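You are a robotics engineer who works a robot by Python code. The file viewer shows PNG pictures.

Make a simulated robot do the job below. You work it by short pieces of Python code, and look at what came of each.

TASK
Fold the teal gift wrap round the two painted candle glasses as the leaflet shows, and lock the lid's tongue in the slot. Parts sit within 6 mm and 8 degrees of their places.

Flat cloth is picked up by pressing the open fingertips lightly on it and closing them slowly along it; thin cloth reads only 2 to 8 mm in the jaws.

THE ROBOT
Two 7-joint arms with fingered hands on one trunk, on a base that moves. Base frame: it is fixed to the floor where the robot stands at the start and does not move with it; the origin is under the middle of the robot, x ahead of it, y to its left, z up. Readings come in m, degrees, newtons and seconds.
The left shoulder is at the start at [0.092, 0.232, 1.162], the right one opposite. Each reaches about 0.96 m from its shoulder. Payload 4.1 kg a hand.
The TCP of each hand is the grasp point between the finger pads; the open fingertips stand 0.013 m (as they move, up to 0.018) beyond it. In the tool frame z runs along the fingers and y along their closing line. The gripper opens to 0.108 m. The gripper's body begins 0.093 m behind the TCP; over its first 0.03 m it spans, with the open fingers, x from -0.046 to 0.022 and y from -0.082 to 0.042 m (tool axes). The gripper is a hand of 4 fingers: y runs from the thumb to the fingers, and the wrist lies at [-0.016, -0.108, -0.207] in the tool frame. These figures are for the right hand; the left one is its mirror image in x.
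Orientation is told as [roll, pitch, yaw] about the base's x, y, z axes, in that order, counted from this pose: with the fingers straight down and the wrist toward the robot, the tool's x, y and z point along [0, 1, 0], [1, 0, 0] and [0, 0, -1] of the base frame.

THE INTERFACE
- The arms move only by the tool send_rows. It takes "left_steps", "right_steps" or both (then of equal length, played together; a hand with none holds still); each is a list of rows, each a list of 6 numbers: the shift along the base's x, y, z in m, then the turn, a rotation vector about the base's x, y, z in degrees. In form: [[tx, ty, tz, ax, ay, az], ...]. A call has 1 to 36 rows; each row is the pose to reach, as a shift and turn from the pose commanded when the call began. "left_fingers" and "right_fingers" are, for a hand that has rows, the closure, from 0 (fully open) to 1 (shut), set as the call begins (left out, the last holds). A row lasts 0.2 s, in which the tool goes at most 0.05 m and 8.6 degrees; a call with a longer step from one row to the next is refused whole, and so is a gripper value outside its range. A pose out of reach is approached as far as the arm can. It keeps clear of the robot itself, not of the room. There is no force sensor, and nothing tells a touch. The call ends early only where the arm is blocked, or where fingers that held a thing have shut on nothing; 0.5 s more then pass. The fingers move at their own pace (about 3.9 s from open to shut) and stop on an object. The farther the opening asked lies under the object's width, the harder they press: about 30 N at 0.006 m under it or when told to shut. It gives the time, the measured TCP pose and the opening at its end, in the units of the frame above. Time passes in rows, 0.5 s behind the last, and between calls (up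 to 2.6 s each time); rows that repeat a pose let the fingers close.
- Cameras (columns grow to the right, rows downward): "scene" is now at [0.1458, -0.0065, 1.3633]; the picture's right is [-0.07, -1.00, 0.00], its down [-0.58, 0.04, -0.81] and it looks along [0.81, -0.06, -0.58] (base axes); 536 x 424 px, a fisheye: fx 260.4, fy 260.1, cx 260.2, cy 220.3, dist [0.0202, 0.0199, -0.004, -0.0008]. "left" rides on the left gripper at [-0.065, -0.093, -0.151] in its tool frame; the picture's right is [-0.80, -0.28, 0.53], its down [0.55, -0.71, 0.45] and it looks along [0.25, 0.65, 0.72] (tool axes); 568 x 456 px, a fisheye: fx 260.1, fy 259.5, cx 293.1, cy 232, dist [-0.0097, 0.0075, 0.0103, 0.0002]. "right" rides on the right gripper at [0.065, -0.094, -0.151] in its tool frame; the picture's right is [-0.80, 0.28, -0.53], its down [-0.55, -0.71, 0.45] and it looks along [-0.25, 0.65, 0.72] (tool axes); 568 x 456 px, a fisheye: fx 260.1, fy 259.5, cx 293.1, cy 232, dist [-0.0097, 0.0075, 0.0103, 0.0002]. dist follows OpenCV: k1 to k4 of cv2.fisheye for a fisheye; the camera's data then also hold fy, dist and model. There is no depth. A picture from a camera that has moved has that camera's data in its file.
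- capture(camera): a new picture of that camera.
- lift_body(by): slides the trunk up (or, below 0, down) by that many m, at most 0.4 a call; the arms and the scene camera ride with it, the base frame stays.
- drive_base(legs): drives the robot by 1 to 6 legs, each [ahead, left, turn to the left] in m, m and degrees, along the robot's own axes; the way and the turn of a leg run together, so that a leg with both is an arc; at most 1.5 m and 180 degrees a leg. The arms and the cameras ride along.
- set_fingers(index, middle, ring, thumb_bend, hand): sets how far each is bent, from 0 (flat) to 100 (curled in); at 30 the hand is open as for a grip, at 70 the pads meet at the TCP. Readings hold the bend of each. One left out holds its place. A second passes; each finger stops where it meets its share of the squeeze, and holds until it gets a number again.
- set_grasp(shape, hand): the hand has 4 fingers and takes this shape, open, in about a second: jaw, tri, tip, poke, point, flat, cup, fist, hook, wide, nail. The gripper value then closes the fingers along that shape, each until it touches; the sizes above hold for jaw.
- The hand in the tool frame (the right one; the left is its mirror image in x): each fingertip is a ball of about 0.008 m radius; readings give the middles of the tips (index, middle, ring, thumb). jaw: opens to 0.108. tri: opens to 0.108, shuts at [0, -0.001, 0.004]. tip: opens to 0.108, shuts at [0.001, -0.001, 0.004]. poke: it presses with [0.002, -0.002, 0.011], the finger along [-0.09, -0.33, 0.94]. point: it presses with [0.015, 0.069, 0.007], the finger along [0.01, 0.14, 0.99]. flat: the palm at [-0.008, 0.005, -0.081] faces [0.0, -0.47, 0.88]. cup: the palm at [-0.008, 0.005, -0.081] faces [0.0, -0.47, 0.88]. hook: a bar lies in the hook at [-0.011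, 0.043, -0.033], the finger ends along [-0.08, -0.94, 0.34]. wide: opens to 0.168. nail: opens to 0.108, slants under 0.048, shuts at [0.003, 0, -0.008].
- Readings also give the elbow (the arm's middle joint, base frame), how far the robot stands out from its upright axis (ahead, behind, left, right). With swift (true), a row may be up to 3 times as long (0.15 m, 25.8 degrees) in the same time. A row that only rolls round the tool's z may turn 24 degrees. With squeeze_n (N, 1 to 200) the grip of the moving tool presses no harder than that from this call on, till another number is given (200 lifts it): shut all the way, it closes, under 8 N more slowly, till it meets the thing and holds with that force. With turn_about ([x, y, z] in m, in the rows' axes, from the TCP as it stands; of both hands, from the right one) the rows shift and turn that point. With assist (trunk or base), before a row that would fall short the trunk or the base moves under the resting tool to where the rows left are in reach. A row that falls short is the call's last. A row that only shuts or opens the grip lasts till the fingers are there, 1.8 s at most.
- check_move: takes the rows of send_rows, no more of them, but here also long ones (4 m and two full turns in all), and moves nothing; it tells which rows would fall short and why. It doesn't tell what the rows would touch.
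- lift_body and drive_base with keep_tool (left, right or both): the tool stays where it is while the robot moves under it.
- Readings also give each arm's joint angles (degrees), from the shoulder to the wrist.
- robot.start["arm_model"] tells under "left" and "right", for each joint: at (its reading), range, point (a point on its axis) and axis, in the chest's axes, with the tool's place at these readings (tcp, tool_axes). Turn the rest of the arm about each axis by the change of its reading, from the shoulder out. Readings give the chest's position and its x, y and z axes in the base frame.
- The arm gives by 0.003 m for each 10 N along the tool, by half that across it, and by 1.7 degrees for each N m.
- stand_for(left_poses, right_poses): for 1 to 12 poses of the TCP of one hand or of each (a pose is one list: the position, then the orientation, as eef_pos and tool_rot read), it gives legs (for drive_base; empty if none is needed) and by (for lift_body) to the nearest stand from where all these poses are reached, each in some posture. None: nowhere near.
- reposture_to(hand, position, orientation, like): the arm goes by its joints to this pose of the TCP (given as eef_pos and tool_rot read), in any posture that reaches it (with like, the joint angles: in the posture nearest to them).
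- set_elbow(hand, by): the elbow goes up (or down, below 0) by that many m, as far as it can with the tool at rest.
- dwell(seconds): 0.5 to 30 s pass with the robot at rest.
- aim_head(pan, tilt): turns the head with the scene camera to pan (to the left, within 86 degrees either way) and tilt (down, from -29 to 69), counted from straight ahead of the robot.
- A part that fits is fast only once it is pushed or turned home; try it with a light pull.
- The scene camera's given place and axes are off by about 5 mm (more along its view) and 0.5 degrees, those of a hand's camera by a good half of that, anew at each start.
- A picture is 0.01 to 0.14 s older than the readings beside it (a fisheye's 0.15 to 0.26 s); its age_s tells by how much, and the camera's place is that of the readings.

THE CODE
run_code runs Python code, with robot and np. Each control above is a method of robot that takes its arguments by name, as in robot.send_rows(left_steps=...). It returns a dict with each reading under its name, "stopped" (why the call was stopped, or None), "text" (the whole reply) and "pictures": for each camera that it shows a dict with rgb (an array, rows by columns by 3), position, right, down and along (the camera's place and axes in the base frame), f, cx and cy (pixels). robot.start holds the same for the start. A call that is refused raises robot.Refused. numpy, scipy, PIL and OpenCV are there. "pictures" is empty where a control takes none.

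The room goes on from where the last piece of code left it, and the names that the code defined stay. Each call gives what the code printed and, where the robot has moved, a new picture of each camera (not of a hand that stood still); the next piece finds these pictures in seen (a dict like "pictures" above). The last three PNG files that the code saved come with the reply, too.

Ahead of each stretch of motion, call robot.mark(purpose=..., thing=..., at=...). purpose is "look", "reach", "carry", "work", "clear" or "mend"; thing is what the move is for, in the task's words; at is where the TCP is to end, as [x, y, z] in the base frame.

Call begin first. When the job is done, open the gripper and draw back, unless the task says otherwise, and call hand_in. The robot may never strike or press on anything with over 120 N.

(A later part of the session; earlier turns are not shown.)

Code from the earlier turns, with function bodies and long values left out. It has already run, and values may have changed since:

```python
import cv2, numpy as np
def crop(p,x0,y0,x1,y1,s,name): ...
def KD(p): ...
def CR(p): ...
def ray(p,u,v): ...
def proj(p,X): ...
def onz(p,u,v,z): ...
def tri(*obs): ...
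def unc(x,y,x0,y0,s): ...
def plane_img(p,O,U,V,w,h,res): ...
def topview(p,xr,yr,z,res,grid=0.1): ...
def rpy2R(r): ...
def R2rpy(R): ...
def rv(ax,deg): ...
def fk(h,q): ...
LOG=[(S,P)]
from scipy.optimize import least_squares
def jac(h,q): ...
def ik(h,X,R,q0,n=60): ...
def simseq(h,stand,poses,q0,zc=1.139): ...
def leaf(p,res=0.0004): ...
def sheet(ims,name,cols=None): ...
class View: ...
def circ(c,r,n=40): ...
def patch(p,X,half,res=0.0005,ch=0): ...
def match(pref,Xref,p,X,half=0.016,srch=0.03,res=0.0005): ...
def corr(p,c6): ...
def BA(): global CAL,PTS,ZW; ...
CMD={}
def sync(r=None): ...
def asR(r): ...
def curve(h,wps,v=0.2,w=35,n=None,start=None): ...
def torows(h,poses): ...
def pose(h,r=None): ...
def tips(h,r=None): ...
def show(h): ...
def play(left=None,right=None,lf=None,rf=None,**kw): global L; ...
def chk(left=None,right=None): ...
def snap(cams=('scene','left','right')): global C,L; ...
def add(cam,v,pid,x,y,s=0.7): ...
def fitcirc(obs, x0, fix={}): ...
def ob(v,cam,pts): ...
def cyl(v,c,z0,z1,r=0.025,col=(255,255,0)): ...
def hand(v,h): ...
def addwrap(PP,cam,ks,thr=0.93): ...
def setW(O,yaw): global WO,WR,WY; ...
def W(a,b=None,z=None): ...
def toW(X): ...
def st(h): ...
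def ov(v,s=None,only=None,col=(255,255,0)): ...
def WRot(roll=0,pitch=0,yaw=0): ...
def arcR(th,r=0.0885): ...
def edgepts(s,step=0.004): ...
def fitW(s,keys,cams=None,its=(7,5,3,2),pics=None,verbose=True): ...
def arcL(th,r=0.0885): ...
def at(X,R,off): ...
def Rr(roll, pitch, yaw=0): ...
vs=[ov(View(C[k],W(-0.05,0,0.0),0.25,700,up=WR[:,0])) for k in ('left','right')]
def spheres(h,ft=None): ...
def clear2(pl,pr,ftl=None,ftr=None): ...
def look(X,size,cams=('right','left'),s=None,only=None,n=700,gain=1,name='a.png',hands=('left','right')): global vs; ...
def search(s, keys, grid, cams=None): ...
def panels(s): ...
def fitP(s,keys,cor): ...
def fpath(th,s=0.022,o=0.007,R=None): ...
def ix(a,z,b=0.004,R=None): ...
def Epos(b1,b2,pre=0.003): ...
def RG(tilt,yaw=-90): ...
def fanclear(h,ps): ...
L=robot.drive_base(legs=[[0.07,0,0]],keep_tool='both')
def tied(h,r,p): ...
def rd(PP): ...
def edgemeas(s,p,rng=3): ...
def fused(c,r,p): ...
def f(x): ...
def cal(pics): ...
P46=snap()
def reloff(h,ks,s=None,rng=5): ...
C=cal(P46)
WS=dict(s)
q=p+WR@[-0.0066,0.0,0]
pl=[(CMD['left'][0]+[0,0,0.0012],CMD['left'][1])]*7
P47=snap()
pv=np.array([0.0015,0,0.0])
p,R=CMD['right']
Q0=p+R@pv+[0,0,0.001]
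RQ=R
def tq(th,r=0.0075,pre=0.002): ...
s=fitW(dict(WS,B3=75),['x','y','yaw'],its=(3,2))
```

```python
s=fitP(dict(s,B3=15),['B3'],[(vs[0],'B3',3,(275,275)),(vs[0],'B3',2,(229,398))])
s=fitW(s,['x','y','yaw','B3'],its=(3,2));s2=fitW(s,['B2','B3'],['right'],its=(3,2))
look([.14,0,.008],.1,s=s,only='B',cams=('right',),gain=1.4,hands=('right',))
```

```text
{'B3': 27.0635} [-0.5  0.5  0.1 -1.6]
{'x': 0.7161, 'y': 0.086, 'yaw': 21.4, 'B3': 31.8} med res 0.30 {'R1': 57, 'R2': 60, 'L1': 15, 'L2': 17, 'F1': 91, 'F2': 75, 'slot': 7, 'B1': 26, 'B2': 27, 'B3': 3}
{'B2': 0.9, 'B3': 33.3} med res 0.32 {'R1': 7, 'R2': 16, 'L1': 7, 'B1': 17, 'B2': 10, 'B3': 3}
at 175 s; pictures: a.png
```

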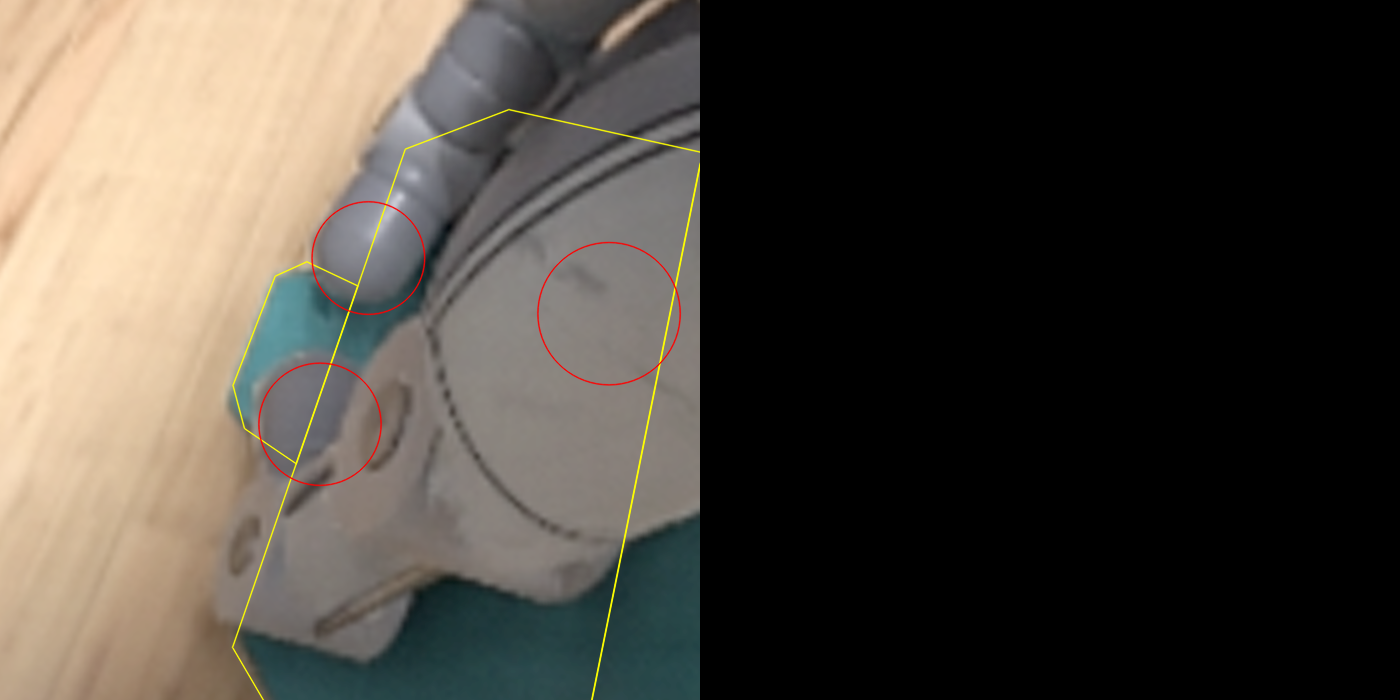

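```python
WS=dict(s,B3=30);setW([WS['x'],WS['y'],0.908],WS['yaw'])
ixN=np.array([0.0001,0.0411,0.0019]);RB=WRot(0,3,0)
ps=curve('right',[(W(.141,.003,.028),RG(25,-85)),at([.168,0.0,.035],RG(0,-15),ixN),ix(.171,.014,.002)],v=0.06,w=36)
robot.mark(purpose='reach',thing="lid's tongue",at=list(ps[-1][0]))
fanclear('right',ps)
if chk(right=ps):play(right=ps,rf=0.38,squeeze_n=200)
st('right');st('left');P49=snap();s=fitW(WS,['x','y','yaw'],its=(3,2));WS=dict(s);setW([WS['x'],WS['y'],0.908],WS['yaw']);d=reloff('right',['B1','B2']);fitW(s,['B3'],its=(3,2));st('right')
look([.15,0.004,.008],.09,s=s,only='B',cams=('right','scene'),gain=1.4)
```

```text
fan clearance (0.105, 12, 'f0')
right t 178.7 [0.8373 0.133  0.9259] [-0.2, 2.9, 21.2] err mm [ 0.8 -2.3 -0.1] w 0.0666 bend [46.0, 93.0, 95.0, 44.0] q [98.2, 43.3, -95.9, 80.7, -102.6, 54.2, -119.7] elbow v,z -0.44 1.25 stopped None
right TCP w [130.   -0.5  17.9] tips w [[170.8, -0.5, 13.9], [127.6, -9.9, 68.5], [125.6, -27.1, 78.7], [88.8, -4.6, 19.9]] tool [[0.0002, 0.0409, 0.0019], [-0.0096, -0.0049, -0.0504], [-0.0268, -0.0074, -0.0604], [-0.0043, -0.0412, 0.0001]]
left TCP w [-104.4   53.4    2.3] tips w [[-61.5, 16.6, 12.9], [-91.7, 89.6, 37.6], [-82.3, 106.4, 35.1], [-147.6, 93.2, -17.8]] tool [[-0.0003, 0.0574, 0.004], [0.01, -0.0036, -0.051], [0.0268, -0.0071, -0.06], [0.0069, -0.0617, 0.0021]]
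{'x': 0.7153, 'y': 0.0865, 'yaw': 21.5} med res 0.48 {'R1': 61, 'R2': 42, 'L1': 22, 'L2': 21, 'F1': 91, 'F2': 74, 'slot': 7, 'B1': 42, 'B2': 48, 'B3': 9, 'base': 1}
offset in right camera [ 1.802  -0.7073] 47
{'B3': 18.3} med res 0.48 {'R1': 61, 'R2': 42, 'L1': 21, 'L2': 21, 'F1': 91, 'F2': 75, 'slot': 7, 'B1': 42, 'B2': 48, 'B3': 9, 'base': 1}
right TCP w [130.6  -1.3  17.9] tips w [[171.3, -1.3, 13.9], [128.2, -10.7, 68.5], [126.1, -27.9, 78.7], [89.4, -5.4, 19.9]] tool [[0.0002, 0.0409, 0.0019], [-0.0096, -0.0049, -0.0504], [-0.0268, -0.0074, -0.0604], [-0.0043, -0.0412, 0.0001]]
at 179 s; pictures: scene, right, left, a.png
```

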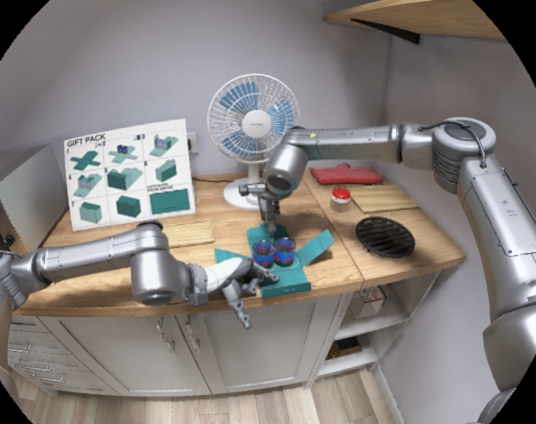

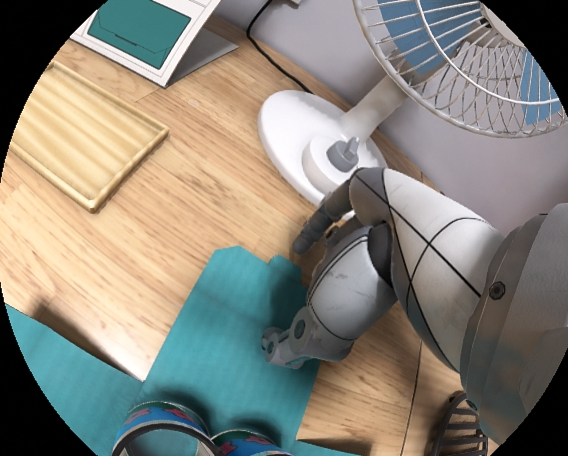

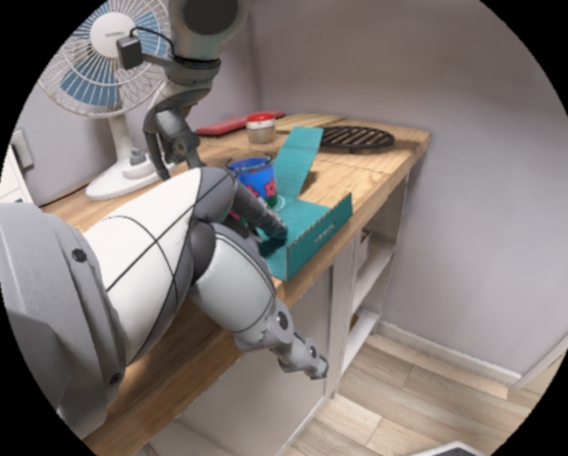

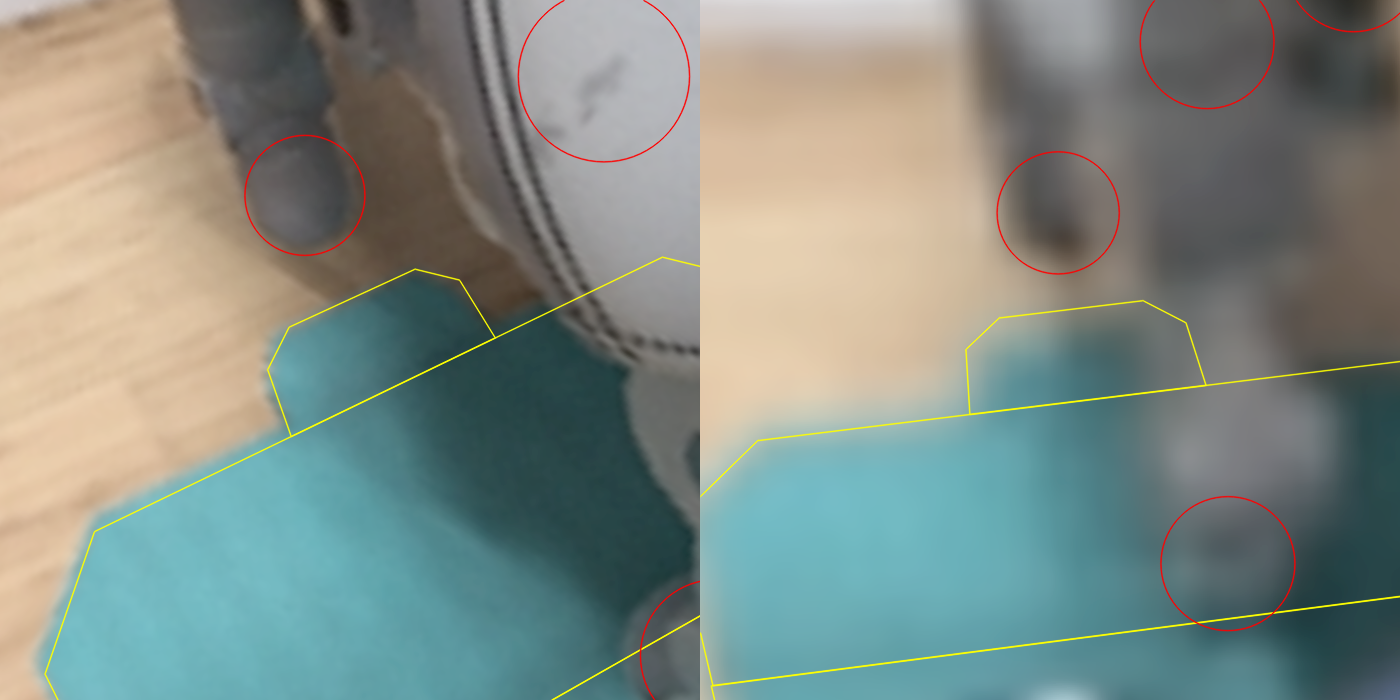

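```python
CMD['right']=(CMD['right'][0]+[0.0005,-0.0015,0],CMD['right'][1]);RB=CMD['right'][1]
da=0.0015
def ix(a,z,b=0.002,R=None): return at([a+da,b,z],RB if R is None else R,ixN)
ps=[ix(.168,.0105),ix(.166,.009),ix(.163,.0088),ix(.1605,.009),ix(.1592,.0108),ix(.1572,.0128),ix(.1545,.0143),ix(.1515,.015)]
pl=[(CMD['left'][0]-[0,0,0.001],CMD['left'][1])]*len(ps)
robot.mark(purpose='work',thing="lid's tongue",at=list(ix(.139,.012)[0]))
play(pl,ps);st('right');st('left');P50=snap();s=fitW(dict(WS,B3=80),['x','y','yaw'],its=(3,2));d=reloff('right',['B1','B2'])
look([.15,0.004,.008],.09,s=s,only='B',cams=('right','scene'),gain=1.4)
```

```text
left t 181.2 [0.5987 0.0953 0.9095] [-33.2, -13.8, -16.7] err mm [0.6 0.2 7. ] w 0.1026 bend [31.0, 93.0, 95.0, 32.0] q [59.5, 54.2, -62.5, 122.6, -125.8, 35.6, -115.3] elbow v,z 0.40 1.06 stopped None
right t 181.2 [0.8184 0.1296 0.9259] [0.2, 3.2, 21.6] err mm [-0.5  0.4 -1.1] w 0.0667 bend [46.0, 93.0, 95.0, 44.0] q [98.8, 44.4, -96.0, 84.7, -103.6, 54.8, -117.0] elbow v,z -0.44 1.25 stopped None
right TCP w [111.7   2.4  17.9] tips w [[152.5, 2.7, 13.7], [109.7, -7.3, 68.5], [107.8, -24.6, 78.5], [70.6, -2.0, 20.1]] tool [[0.0002, 0.0409, 0.0019], [-0.0096, -0.0049, -0.0504], [-0.0268, -0.0074, -0.0604], [-0.0043, -0.0412, 0.0001]]
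left TCP w [-105.3   50.9    1.5] tips w [[-62.4, 14.1, 12.1], [-92.6, 87.1, 36.8], [-83.2, 103.8, 34.3], [-148.5, 90.7, -18.6]] tool [[-0.0003, 0.0574, 0.004], [0.01, -0.0036, -0.051], [0.0268, -0.0071, -0.06], [0.0069, -0.0617, 0.0021]]
{'x': 0.7148, 'y': 0.0856, 'yaw': 21.4} med res 0.74 {'R1': 64, 'R2': 48, 'L1': 31, 'L2': 25, 'F1': 93, 'F2': 71, 'slot': 7, 'B1': 39, 'B2': 47, 'B3': 4, 'base': 1}
offset in right camera [-0.7444 -0.2364] 45
at 181 s; pictures: scene, right, a.png
```

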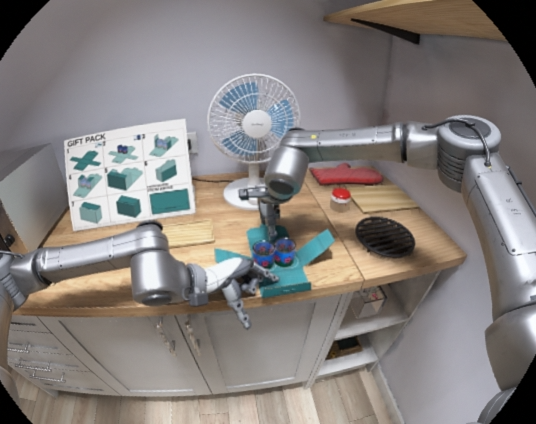

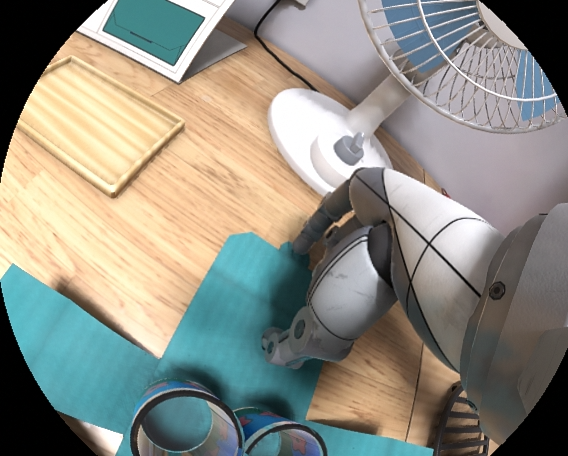

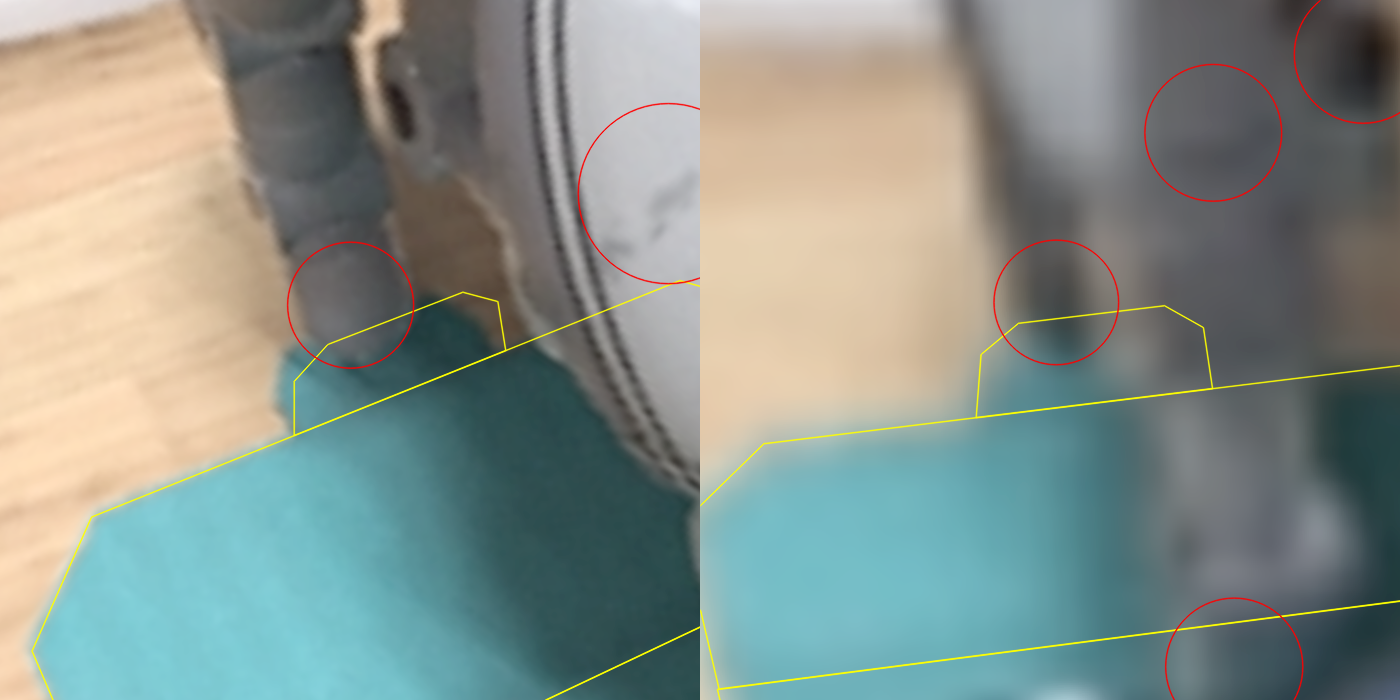

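```python
WS=dict(s,B3=22);setW([WS['x'],WS['y'],0.908],WS['yaw']);da=0.0
ixN=np.array([0.0003,0.031,-0.0078]);RB=WRot(0,6,0)
robot.mark(purpose='mend',thing="lid's tongue",at=list(ix(.159,.0103)[0]))
ps=curve('right',[ix(.153,.032),ix(.166,.03)],n=8)+curve('right',[ix(.170,.02),ix(.170,.0108)],n=4,start=ix(.166,.03))
play(right=ps,rf=0.56);st('right');P51=snap();s=fitW(WS,['x','y','yaw'],its=(3,2));d=reloff('right',['B1','B2']);fitW(s,['B3'],its=(3,2))
look([.15,0.004,.008],.08,s=s,only='B',cams=('right','scene'),gain=1.4)
```

```text
right t 183.9 [0.8426 0.1381 0.9156] [0.1, 6.0, 21.4] err mm [-0.3  0.4  1.3] w 0.0481 bend [58.0, 93.0, 95.0, 31.0] q [96.3, 41.2, -95.0, 75.7, -98.7, 54.9, -125.2] elbow v,z -0.43 1.23 stopped None
right TCP w [138.2   2.2   7.6] tips w [[170.1, 2.0, 12.9], [139.2, -7.7, 58.6], [137.1, -24.7, 68.4], [107.2, -0.4, 20.6]] tool [[-0.0001, 0.0312, -0.0086], [-0.0098, -0.0043, -0.0508], [-0.0268, -0.0074, -0.0604], [-0.0026, -0.0322, -0.0097]]
{'x': 0.7159, 'y': 0.0855, 'yaw': 21.7} med res 0.37 {'R1': 52, 'R2': 44, 'L1': 24, 'L2': 19, 'F1': 89, 'F2': 74, 'slot': 7, 'B1': 43, 'B2': 51, 'B3': 8, 'base': 1}
offset in right camera [1.5867 0.6209] 49
{'B3': 0.4} med res 0.36 {'R1': 52, 'R2': 44, 'L1': 24, 'L2': 18, 'F1': 90, 'F2': 74, 'slot': 7, 'B1': 43, 'B2': 51, 'B3': 8, 'base': 1}
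at 184 s; pictures: scene, right, a.png
```

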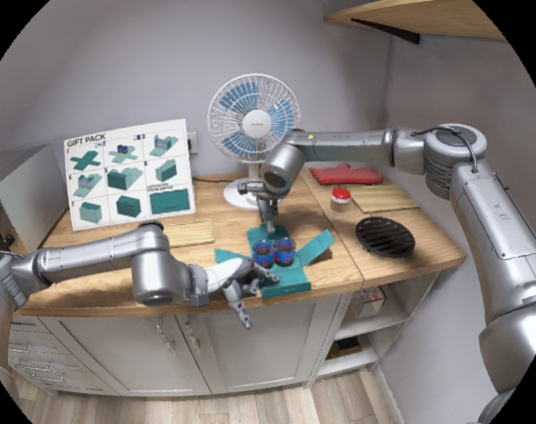

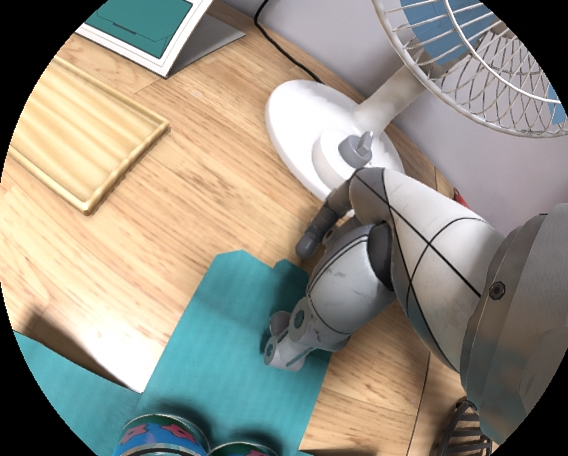

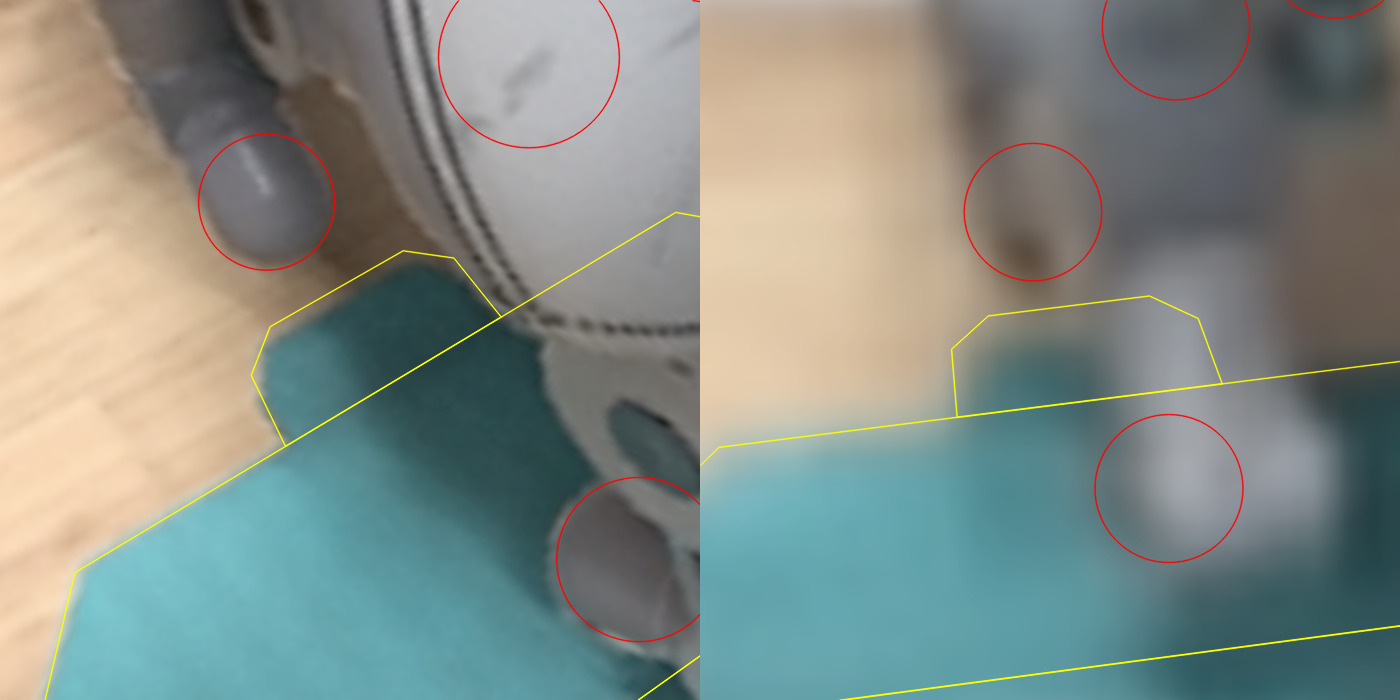

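```python
raw=snap()
from PIL import Image
sheet([Image.fromarray(raw[k]['rgb']).resize((852,684)) for k in ('scene','left','right')],'b.png',2)
look([0.04,0,0.02],0.36,cams=('scene','left','right'),s=None,n=700,name='a.png',hands=())
st('left');st('right');print(L['text'])
```

```text
left TCP w [-104.5   52.     1.6] tips w [[-61.5, 15.2, 12.2], [-91.8, 88.2, 36.9], [-82.4, 105.0, 34.4], [-147.7, 91.8, -18.5]] tool [[-0.0003, 0.0574, 0.004], [0.01, -0.0036, -0.051], [0.0268, -0.0071, -0.06], [0.0069, -0.0617, 0.0021]]
right TCP w [138.2   2.2   7.6] tips w [[170.1, 2.0, 12.9], [139.2, -7.7, 58.6], [137.1, -24.7, 68.4], [107.2, -0.4, 20.6]] tool [[-0.0001, 0.0312, -0.0086], [-0.0098, -0.0043, -0.0508], [-0.0268, -0.0074, -0.0604], [-0.0026, -0.0322, -0.0097]]
time_s: 183.9
left_eef_pos: [0.5985, 0.0958, 0.9096]
left_tool_rot: [-33.2, -13.8, -16.7]
left_width: 0.1026
left_shape: tip
left_bend: [31.0, 93.0, 95.0, 32.0]
left_fingertips: [[-0.0003, 0.0574, 0.004], [0.01, -0.0036, -0.051], [0.0268, -0.0071, -0.06], [0.0069, -0.0617, 0.0021]]
left_joint angles: [59.4, 54.1, -62.5, 122.5, -125.9, 35.6, -115.3]
left_elbow: [0.3671, 0.5633, 1.067]
right_eef_pos: [0.8426, 0.1381, 0.9156]
right_tool_rot: [0.1, 6.0, 21.4]
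right_width: 0.0481
right_shape: nail
right_bend: [58.0, 93.0, 95.0, 31.0]
right_fingertips: [[-0.0001, 0.0312, -0.0086], [-0.0098, -0.0043, -0.0508], [-0.0268, -0.0074, -0.0604], [-0.0026, -0.0322, -0.0097]]
right_joint angles: [96.3, 41.2, -95.0, 75.7, -98.7, 54.9, -125.2]
right_elbow: [0.6598, -0.2063, 1.2339]
right joints allow a turn about the tool's z of: [100.0, -30.0]
trunk travel left (down, up): [-0.645, 0.295]
robot x, y, heading: [0.1303, 0.0051, 15.3]
stands out: [0.794, 0.289, 0.55, 0.425]
chest position: [0.1352, 0.0056, 1.1373]
chest axes: [[0.9651, 0.2619, -0.0047], [-0.2619, 0.9651, -0.0004], [0.0044, 0.0016, 1.0]]
head pan, tilt: [-3.9, 35.5]
at 184 s; pictures: b.png, a.png
```

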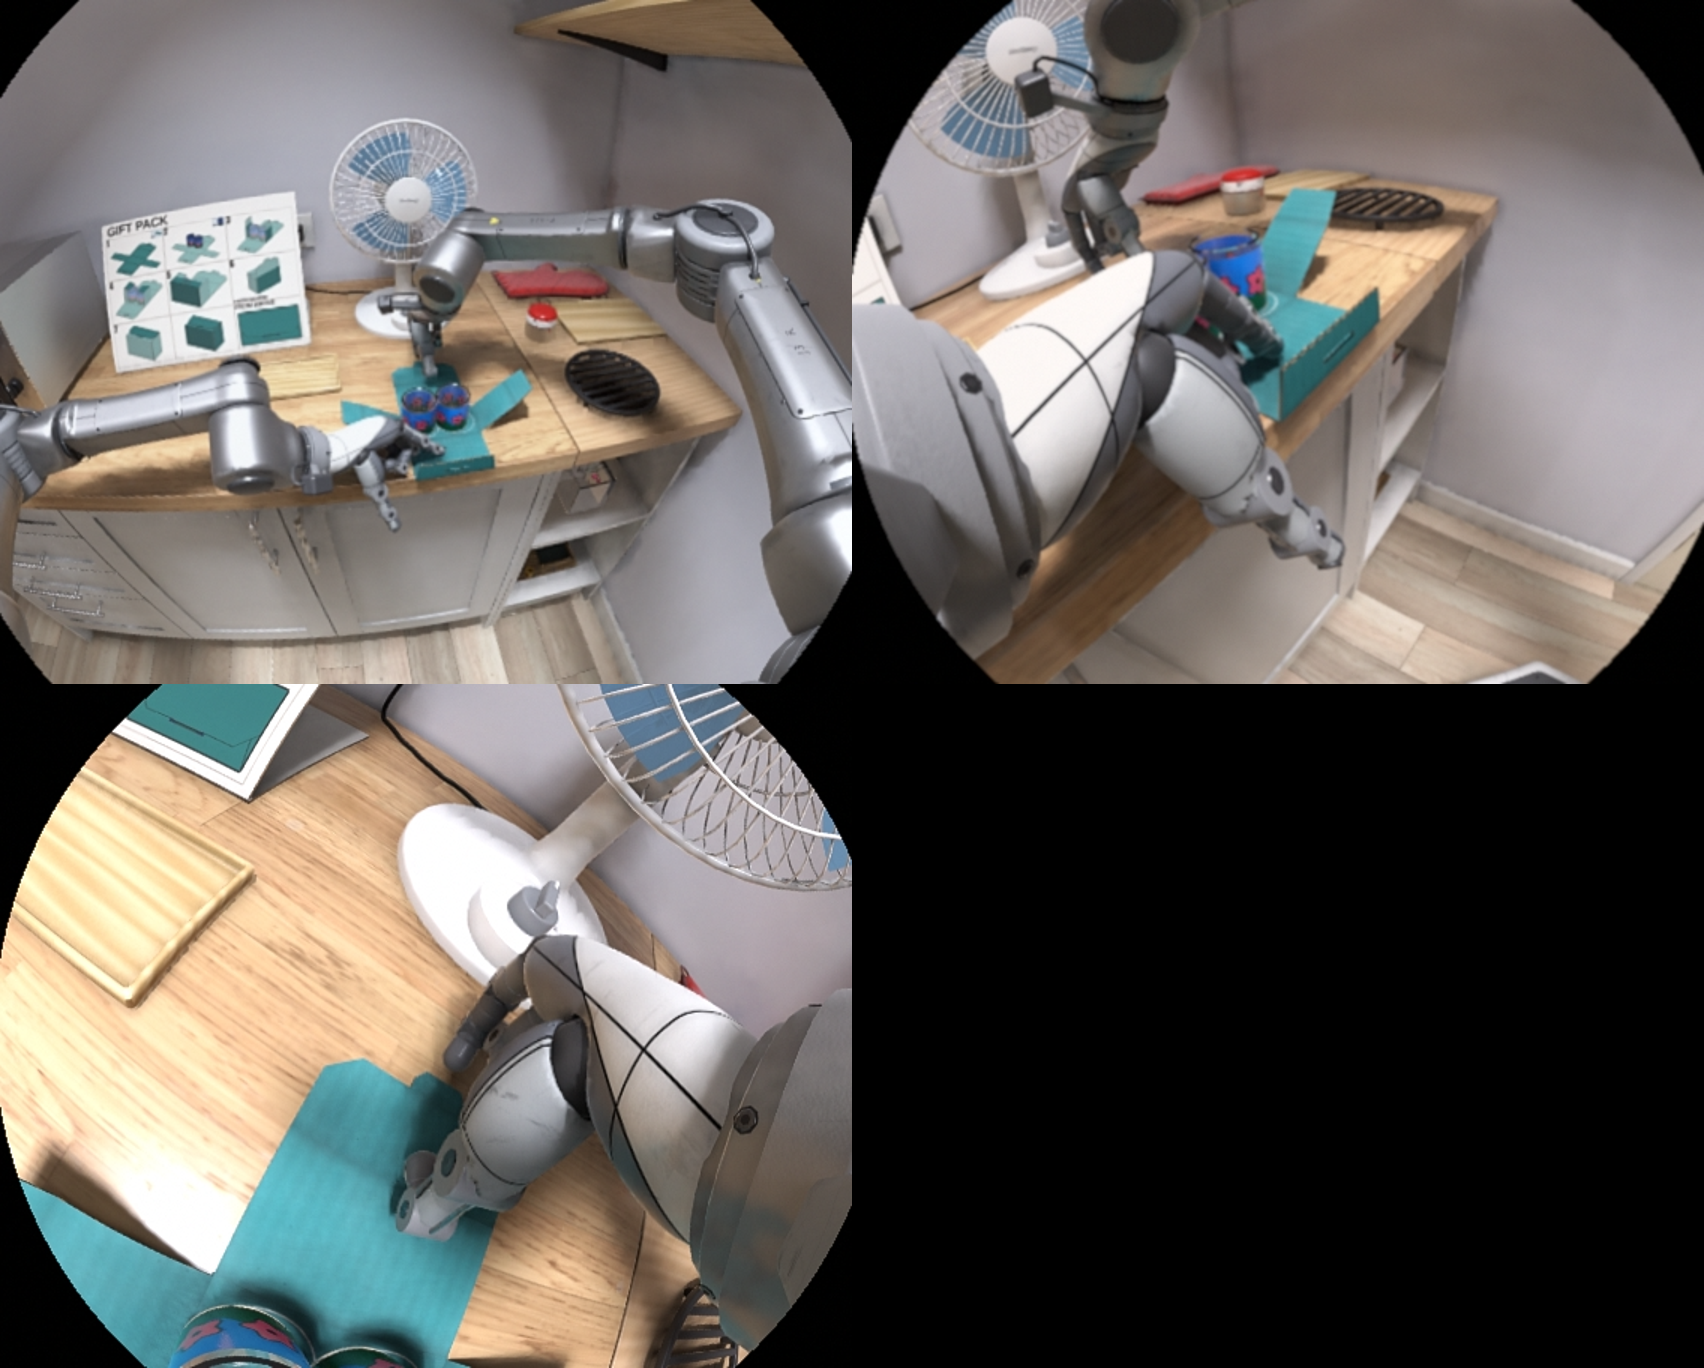

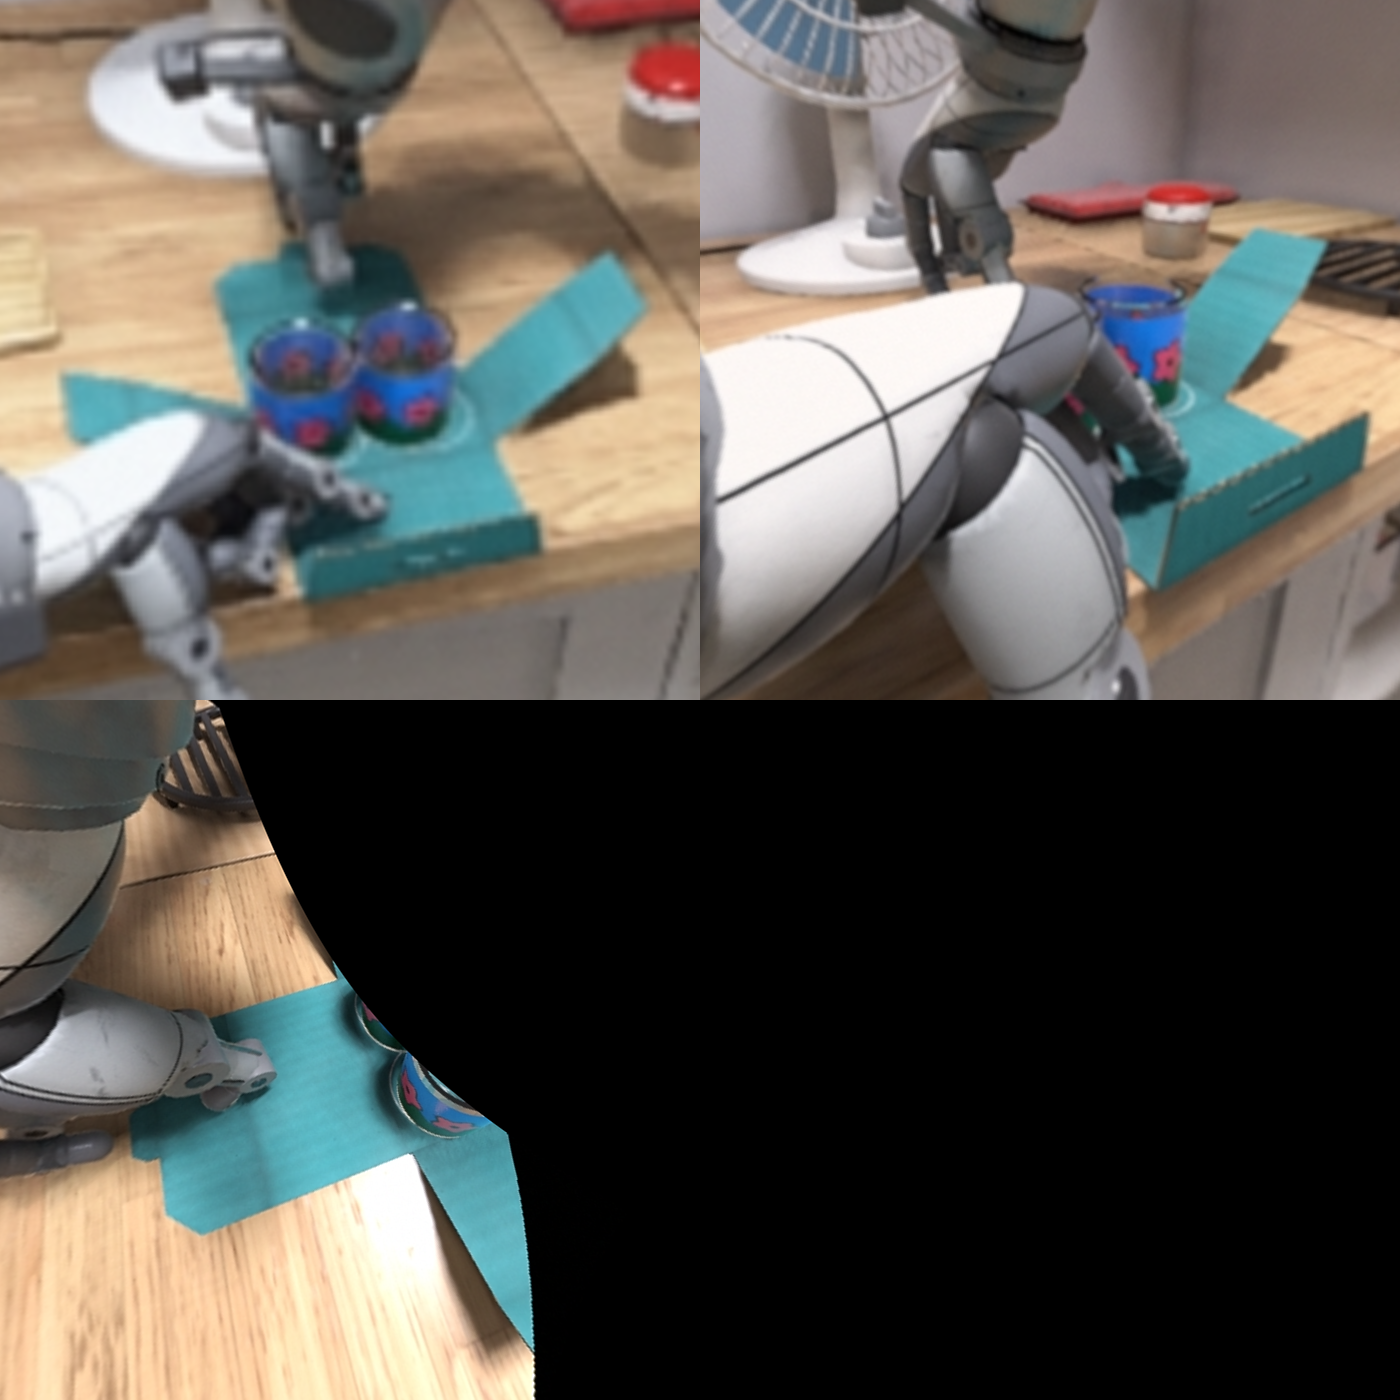

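```python
v1=View(C['right'],W(0.152,0,0.006),0.08,700,gain=1.2)
v2=View(C['right'],W(0.152,0,0.006),0.08,700,gain=1.2);ov(v2,dict(s,B3=0),None);hand(v2,'right')
v3=View(C['scene'],W(0.152,0,0.006),0.14,700)
im=Image.fromarray(raw['scene']['rgb']).crop((55,110,205,240)).resize((807,700),Image.BICUBIC).crop((50,0,750,700))
sheet([v1.im,v2.im,v3.im,im],'a.png',2)
```

```text
at 184 s; pictures: a.png
```

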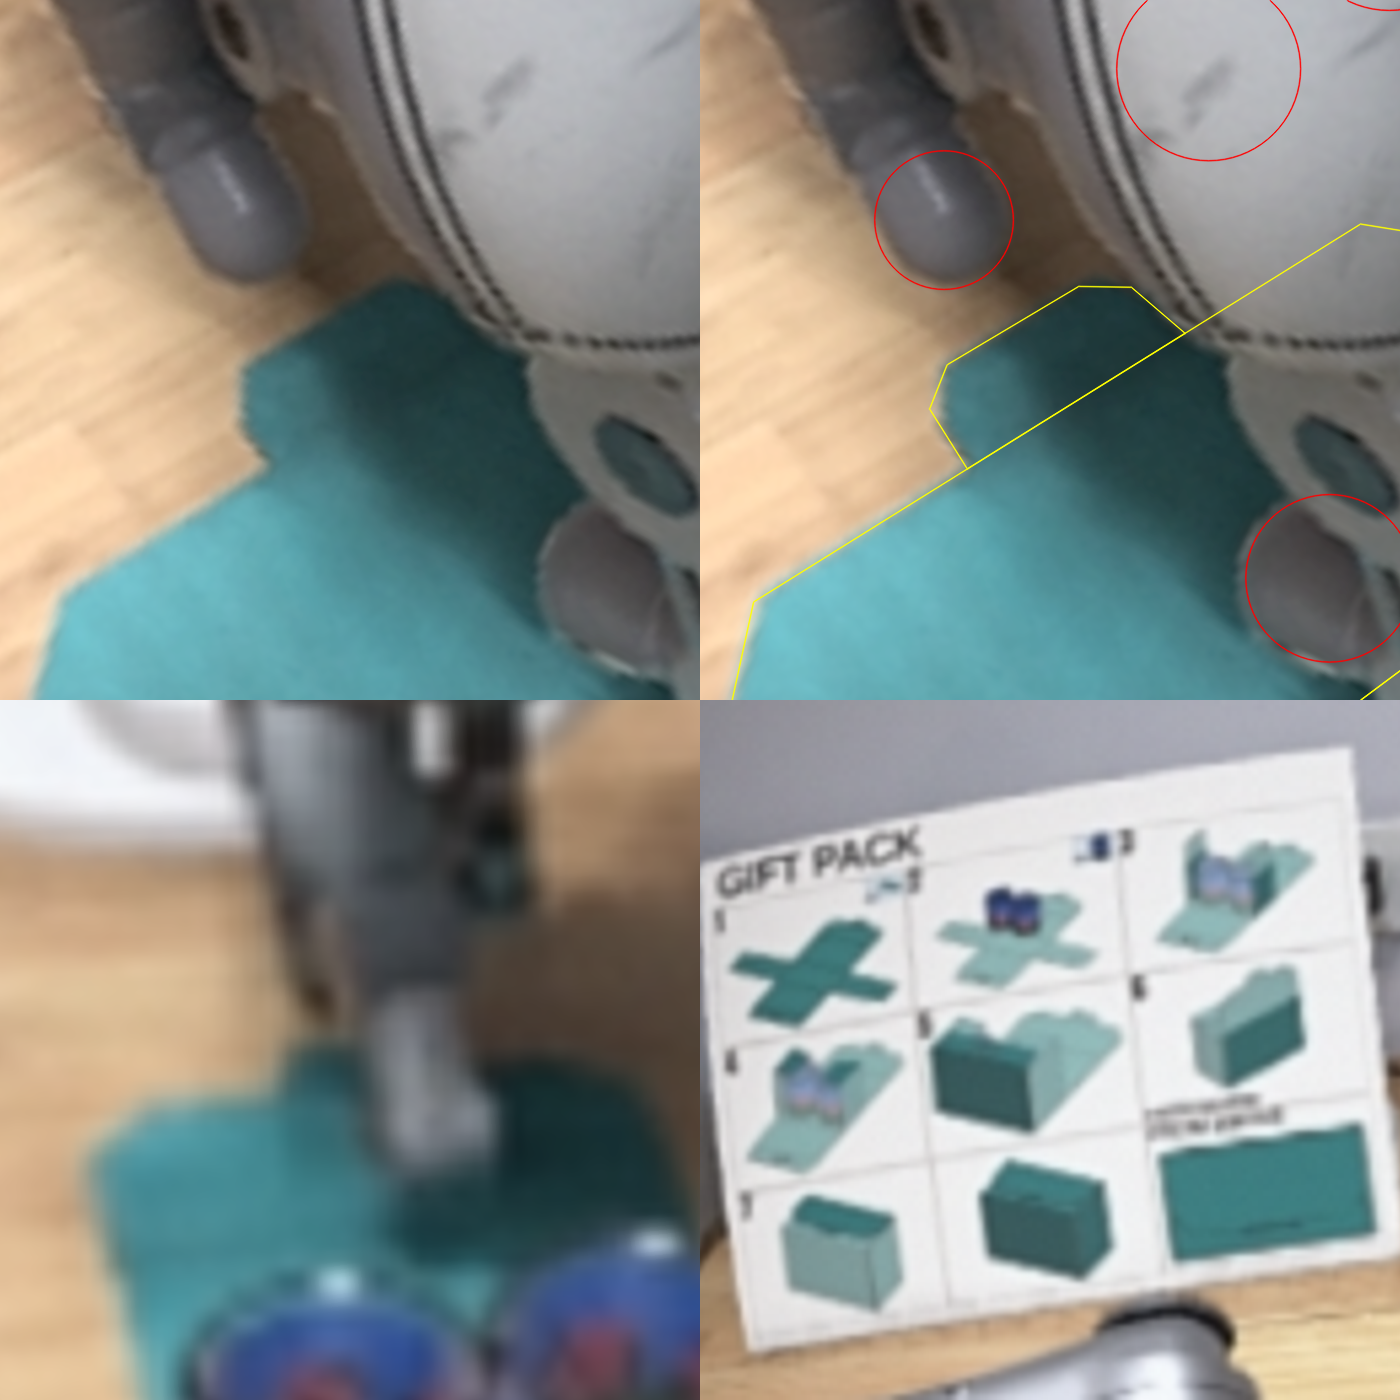

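```python
print(ixN,da,toW(CMD['right'][0]+CMD['right'][1]@ixN))
wp=[ix(0.167,0.0095),ix(0.164,0.0092),ix(0.161,0.0092),ix(0.159,0.0095),ix(0.158,0.011),ix(0.157,0.0135),ix(0.1555,0.016),ix(0.154,0.018)]
robot.mark(purpose='work',thing="lid's tongue",at=wp[-1][0].tolist())
if chk(right=wp):
    play(right=wp)
    snap();st('right');st('left')
    look([0.145,0,0.008],0.1,cams=('right','right','scene','left'),gain=1.2,hands=())
    ov(vs[1],dict(s,B3=0),None);hand(vs[1],'right');sheet([v.im for v in vs],'a.png',2)
```

```text
[ 0.0003  0.031  -0.0078] 0.0 [0.17   0.002  0.0108]
right t 185.8 [0.8287 0.1348 0.9223] [0.1, 6.0, 21.4] err mm [0.7 2.9 0.8] w 0.0483 bend [58.0, 93.0, 95.0, 31.0] q [97.4, 42.7, -95.1, 79.4, -99.4, 55.8, -122.7] elbow v,z -0.43 1.24 stopped None
right TCP w [124.1   4.2  14.3] tips w [[155.8, 3.9, 17.9], [125.1, -5.7, 65.3], [123.0, -22.7, 75.1], [93.0, 1.6, 27.3]] tool [[-0.0002, 0.0312, -0.0069], [-0.0098, -0.0043, -0.0508], [-0.0268, -0.0074, -0.0604], [-0.0026, -0.0322, -0.0097]]
left TCP w [-104.5   52.     1.6] tips w [[-61.5, 15.2, 12.2], [-91.8, 88.2, 36.9], [-82.4, 105.0, 34.4], [-147.7, 91.8, -18.5]] tool [[-0.0003, 0.0574, 0.004], [0.01, -0.0036, -0.051], [0.0268, -0.0071, -0.06], [0.0069, -0.0617, 0.0021]]
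at 186 s; pictures: scene, right, a.png
```

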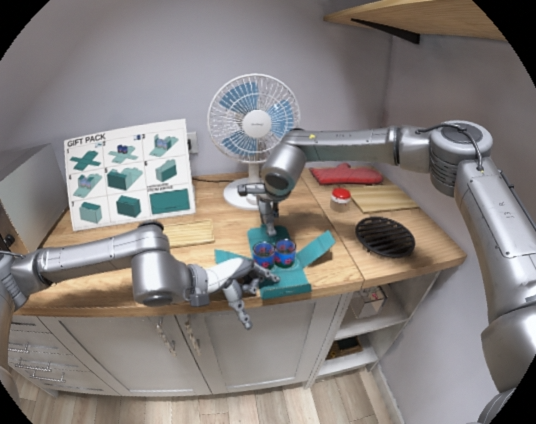

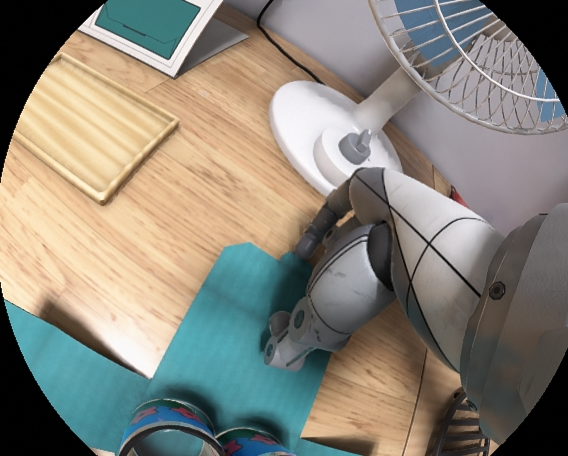

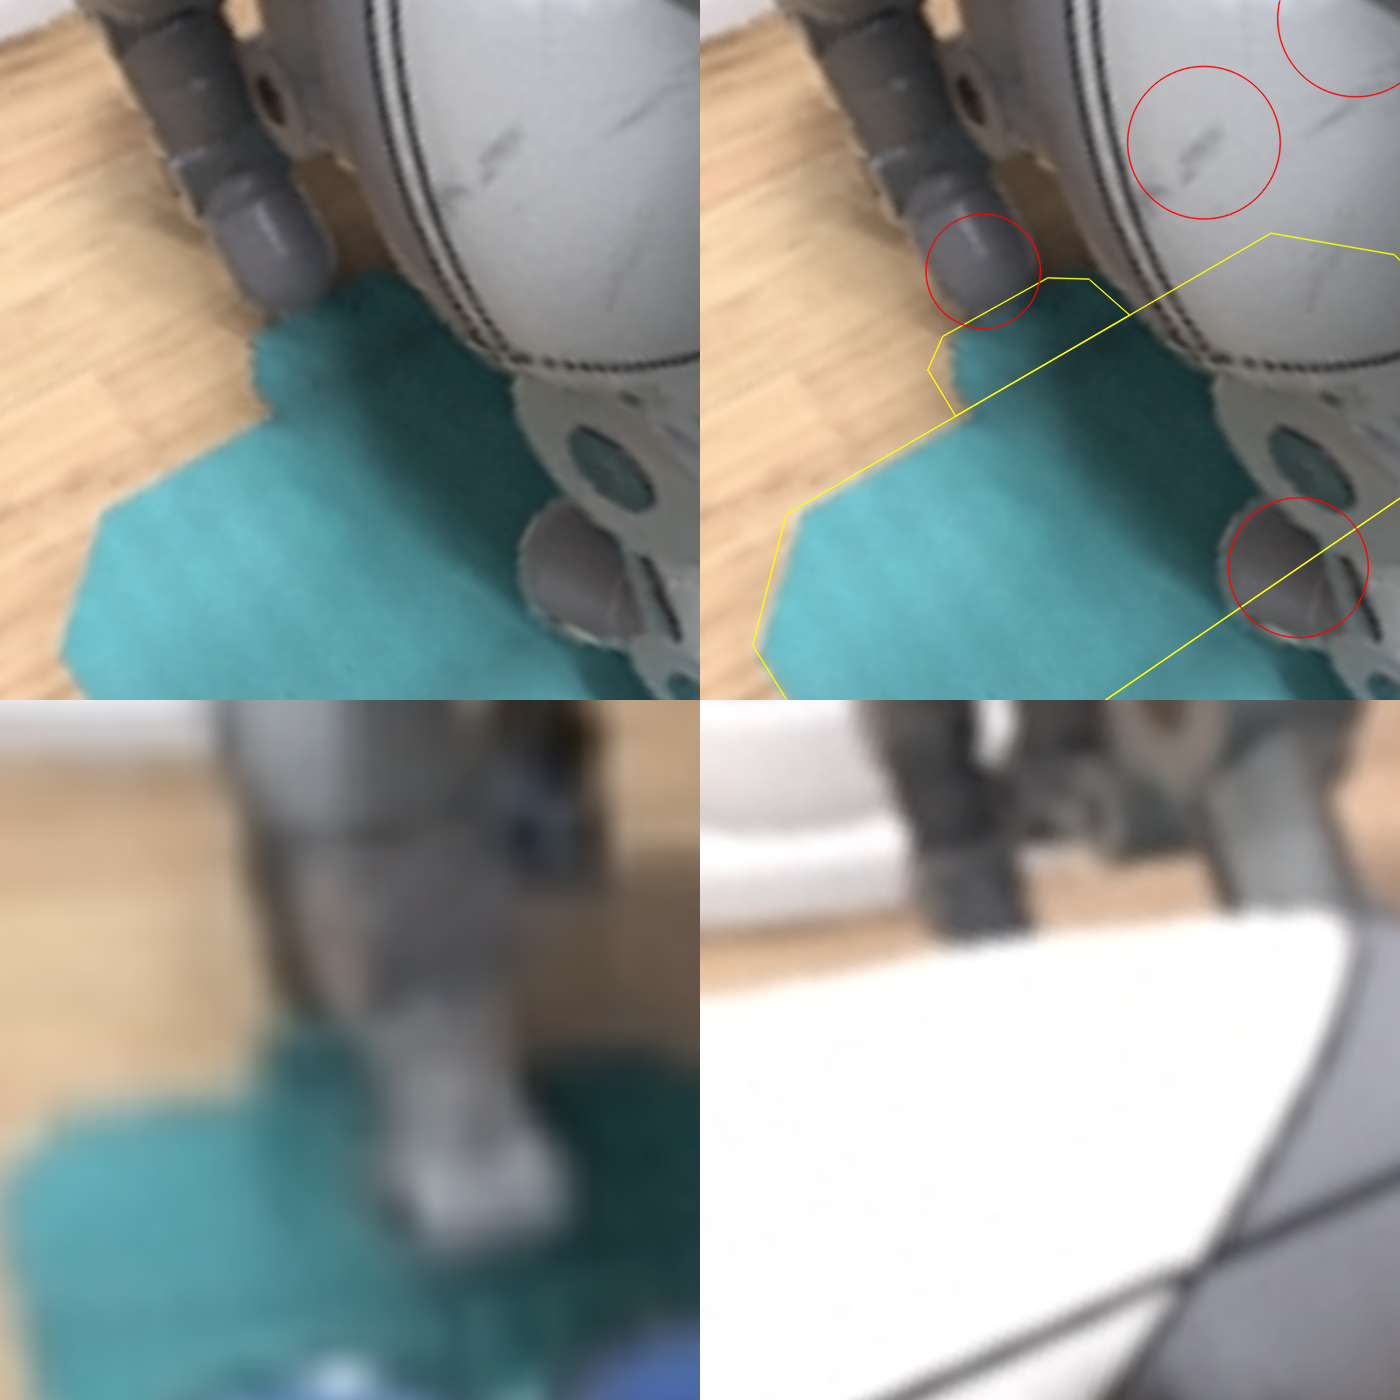

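```python
def crop(im,x0,y0,x1,y1,n=700,g=1.0,gam=1.0):
    a=np.clip(255*(np.array(im)[y0:y1,x0:x1]/255.*g)**gam,0,255).astype(np.uint8)
    return Image.fromarray(a).resize((n,int(n*(y1-y0)/(x1-x0))),Image.BICUBIC)
r0=LOG[-2][1];r1=LOG[-1][1]
sheet([crop(r0['right']['rgb'],265,220,325,280,g=1.5,gam=0.8),crop(r1['right']['rgb'],265,220,325,280,g=1.5,gam=0.8),crop(r0['scene']['rgb'],235,210,325,300,g=1.2,gam=0.8),crop(r1['scene']['rgb'],235,210,325,300,g=1.2,gam=0.8)],'a.png',2)
s1=fitW(s,['x','y','yaw','B1','R1','L1'],cams=['right'])
s1=fitW(s,['x','y','yaw','B1','R1','L1'],cams=['scene','left'])
C0=cal(r0)
s1=fitW(s,['x','y','yaw','B1','R1','L1'],cams=['right'],pics=C0)
s1=fitW(s,['x','y','yaw','B1','R1','L1'],cams=['scene','left'],pics=C0)
```

```text
{'x': 0.7129, 'y': 0.0857, 'yaw': 21.1, 'B1': 1.3, 'R1': 47.9, 'L1': 37.0} med res 0.24 {'R1': 11, 'L1': 12, 'L2': 6, 'B1': 32, 'B2': 16, 'B3': 2}
{'x': 0.7118, 'y': 0.0839, 'yaw': 21.0, 'B1': 0.9, 'R1': 42.9, 'L1': 31.4} med res 0.32 {'R1': 50, 'R2': 44, 'L1': 7, 'L2': 18, 'F1': 90, 'F2': 74, 'slot': 7, 'B1': 13, 'B2': 31, 'B3': 2, 'base': 1}
{'x': 0.716, 'y': 0.0854, 'yaw': 21.8, 'B1': 0.3, 'R1': -8.7, 'L1': 21.7} med res 0.23 {'R1': 3, 'L1': 14, 'L2': 2, 'B1': 32, 'B2': 18, 'B3': 5}
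{'x': 0.7159, 'y': 0.0853, 'yaw': 21.4, 'B1': -0.5, 'R1': 43.5, 'L1': 31.1} med res 0.32 {'R1': 50, 'R2': 44, 'L1': 9, 'L2': 19, 'F1': 90, 'F2': 74, 'slot': 7, 'B1': 13, 'B2': 33, 'B3': 3}
at 186 s; pictures: a.png
```

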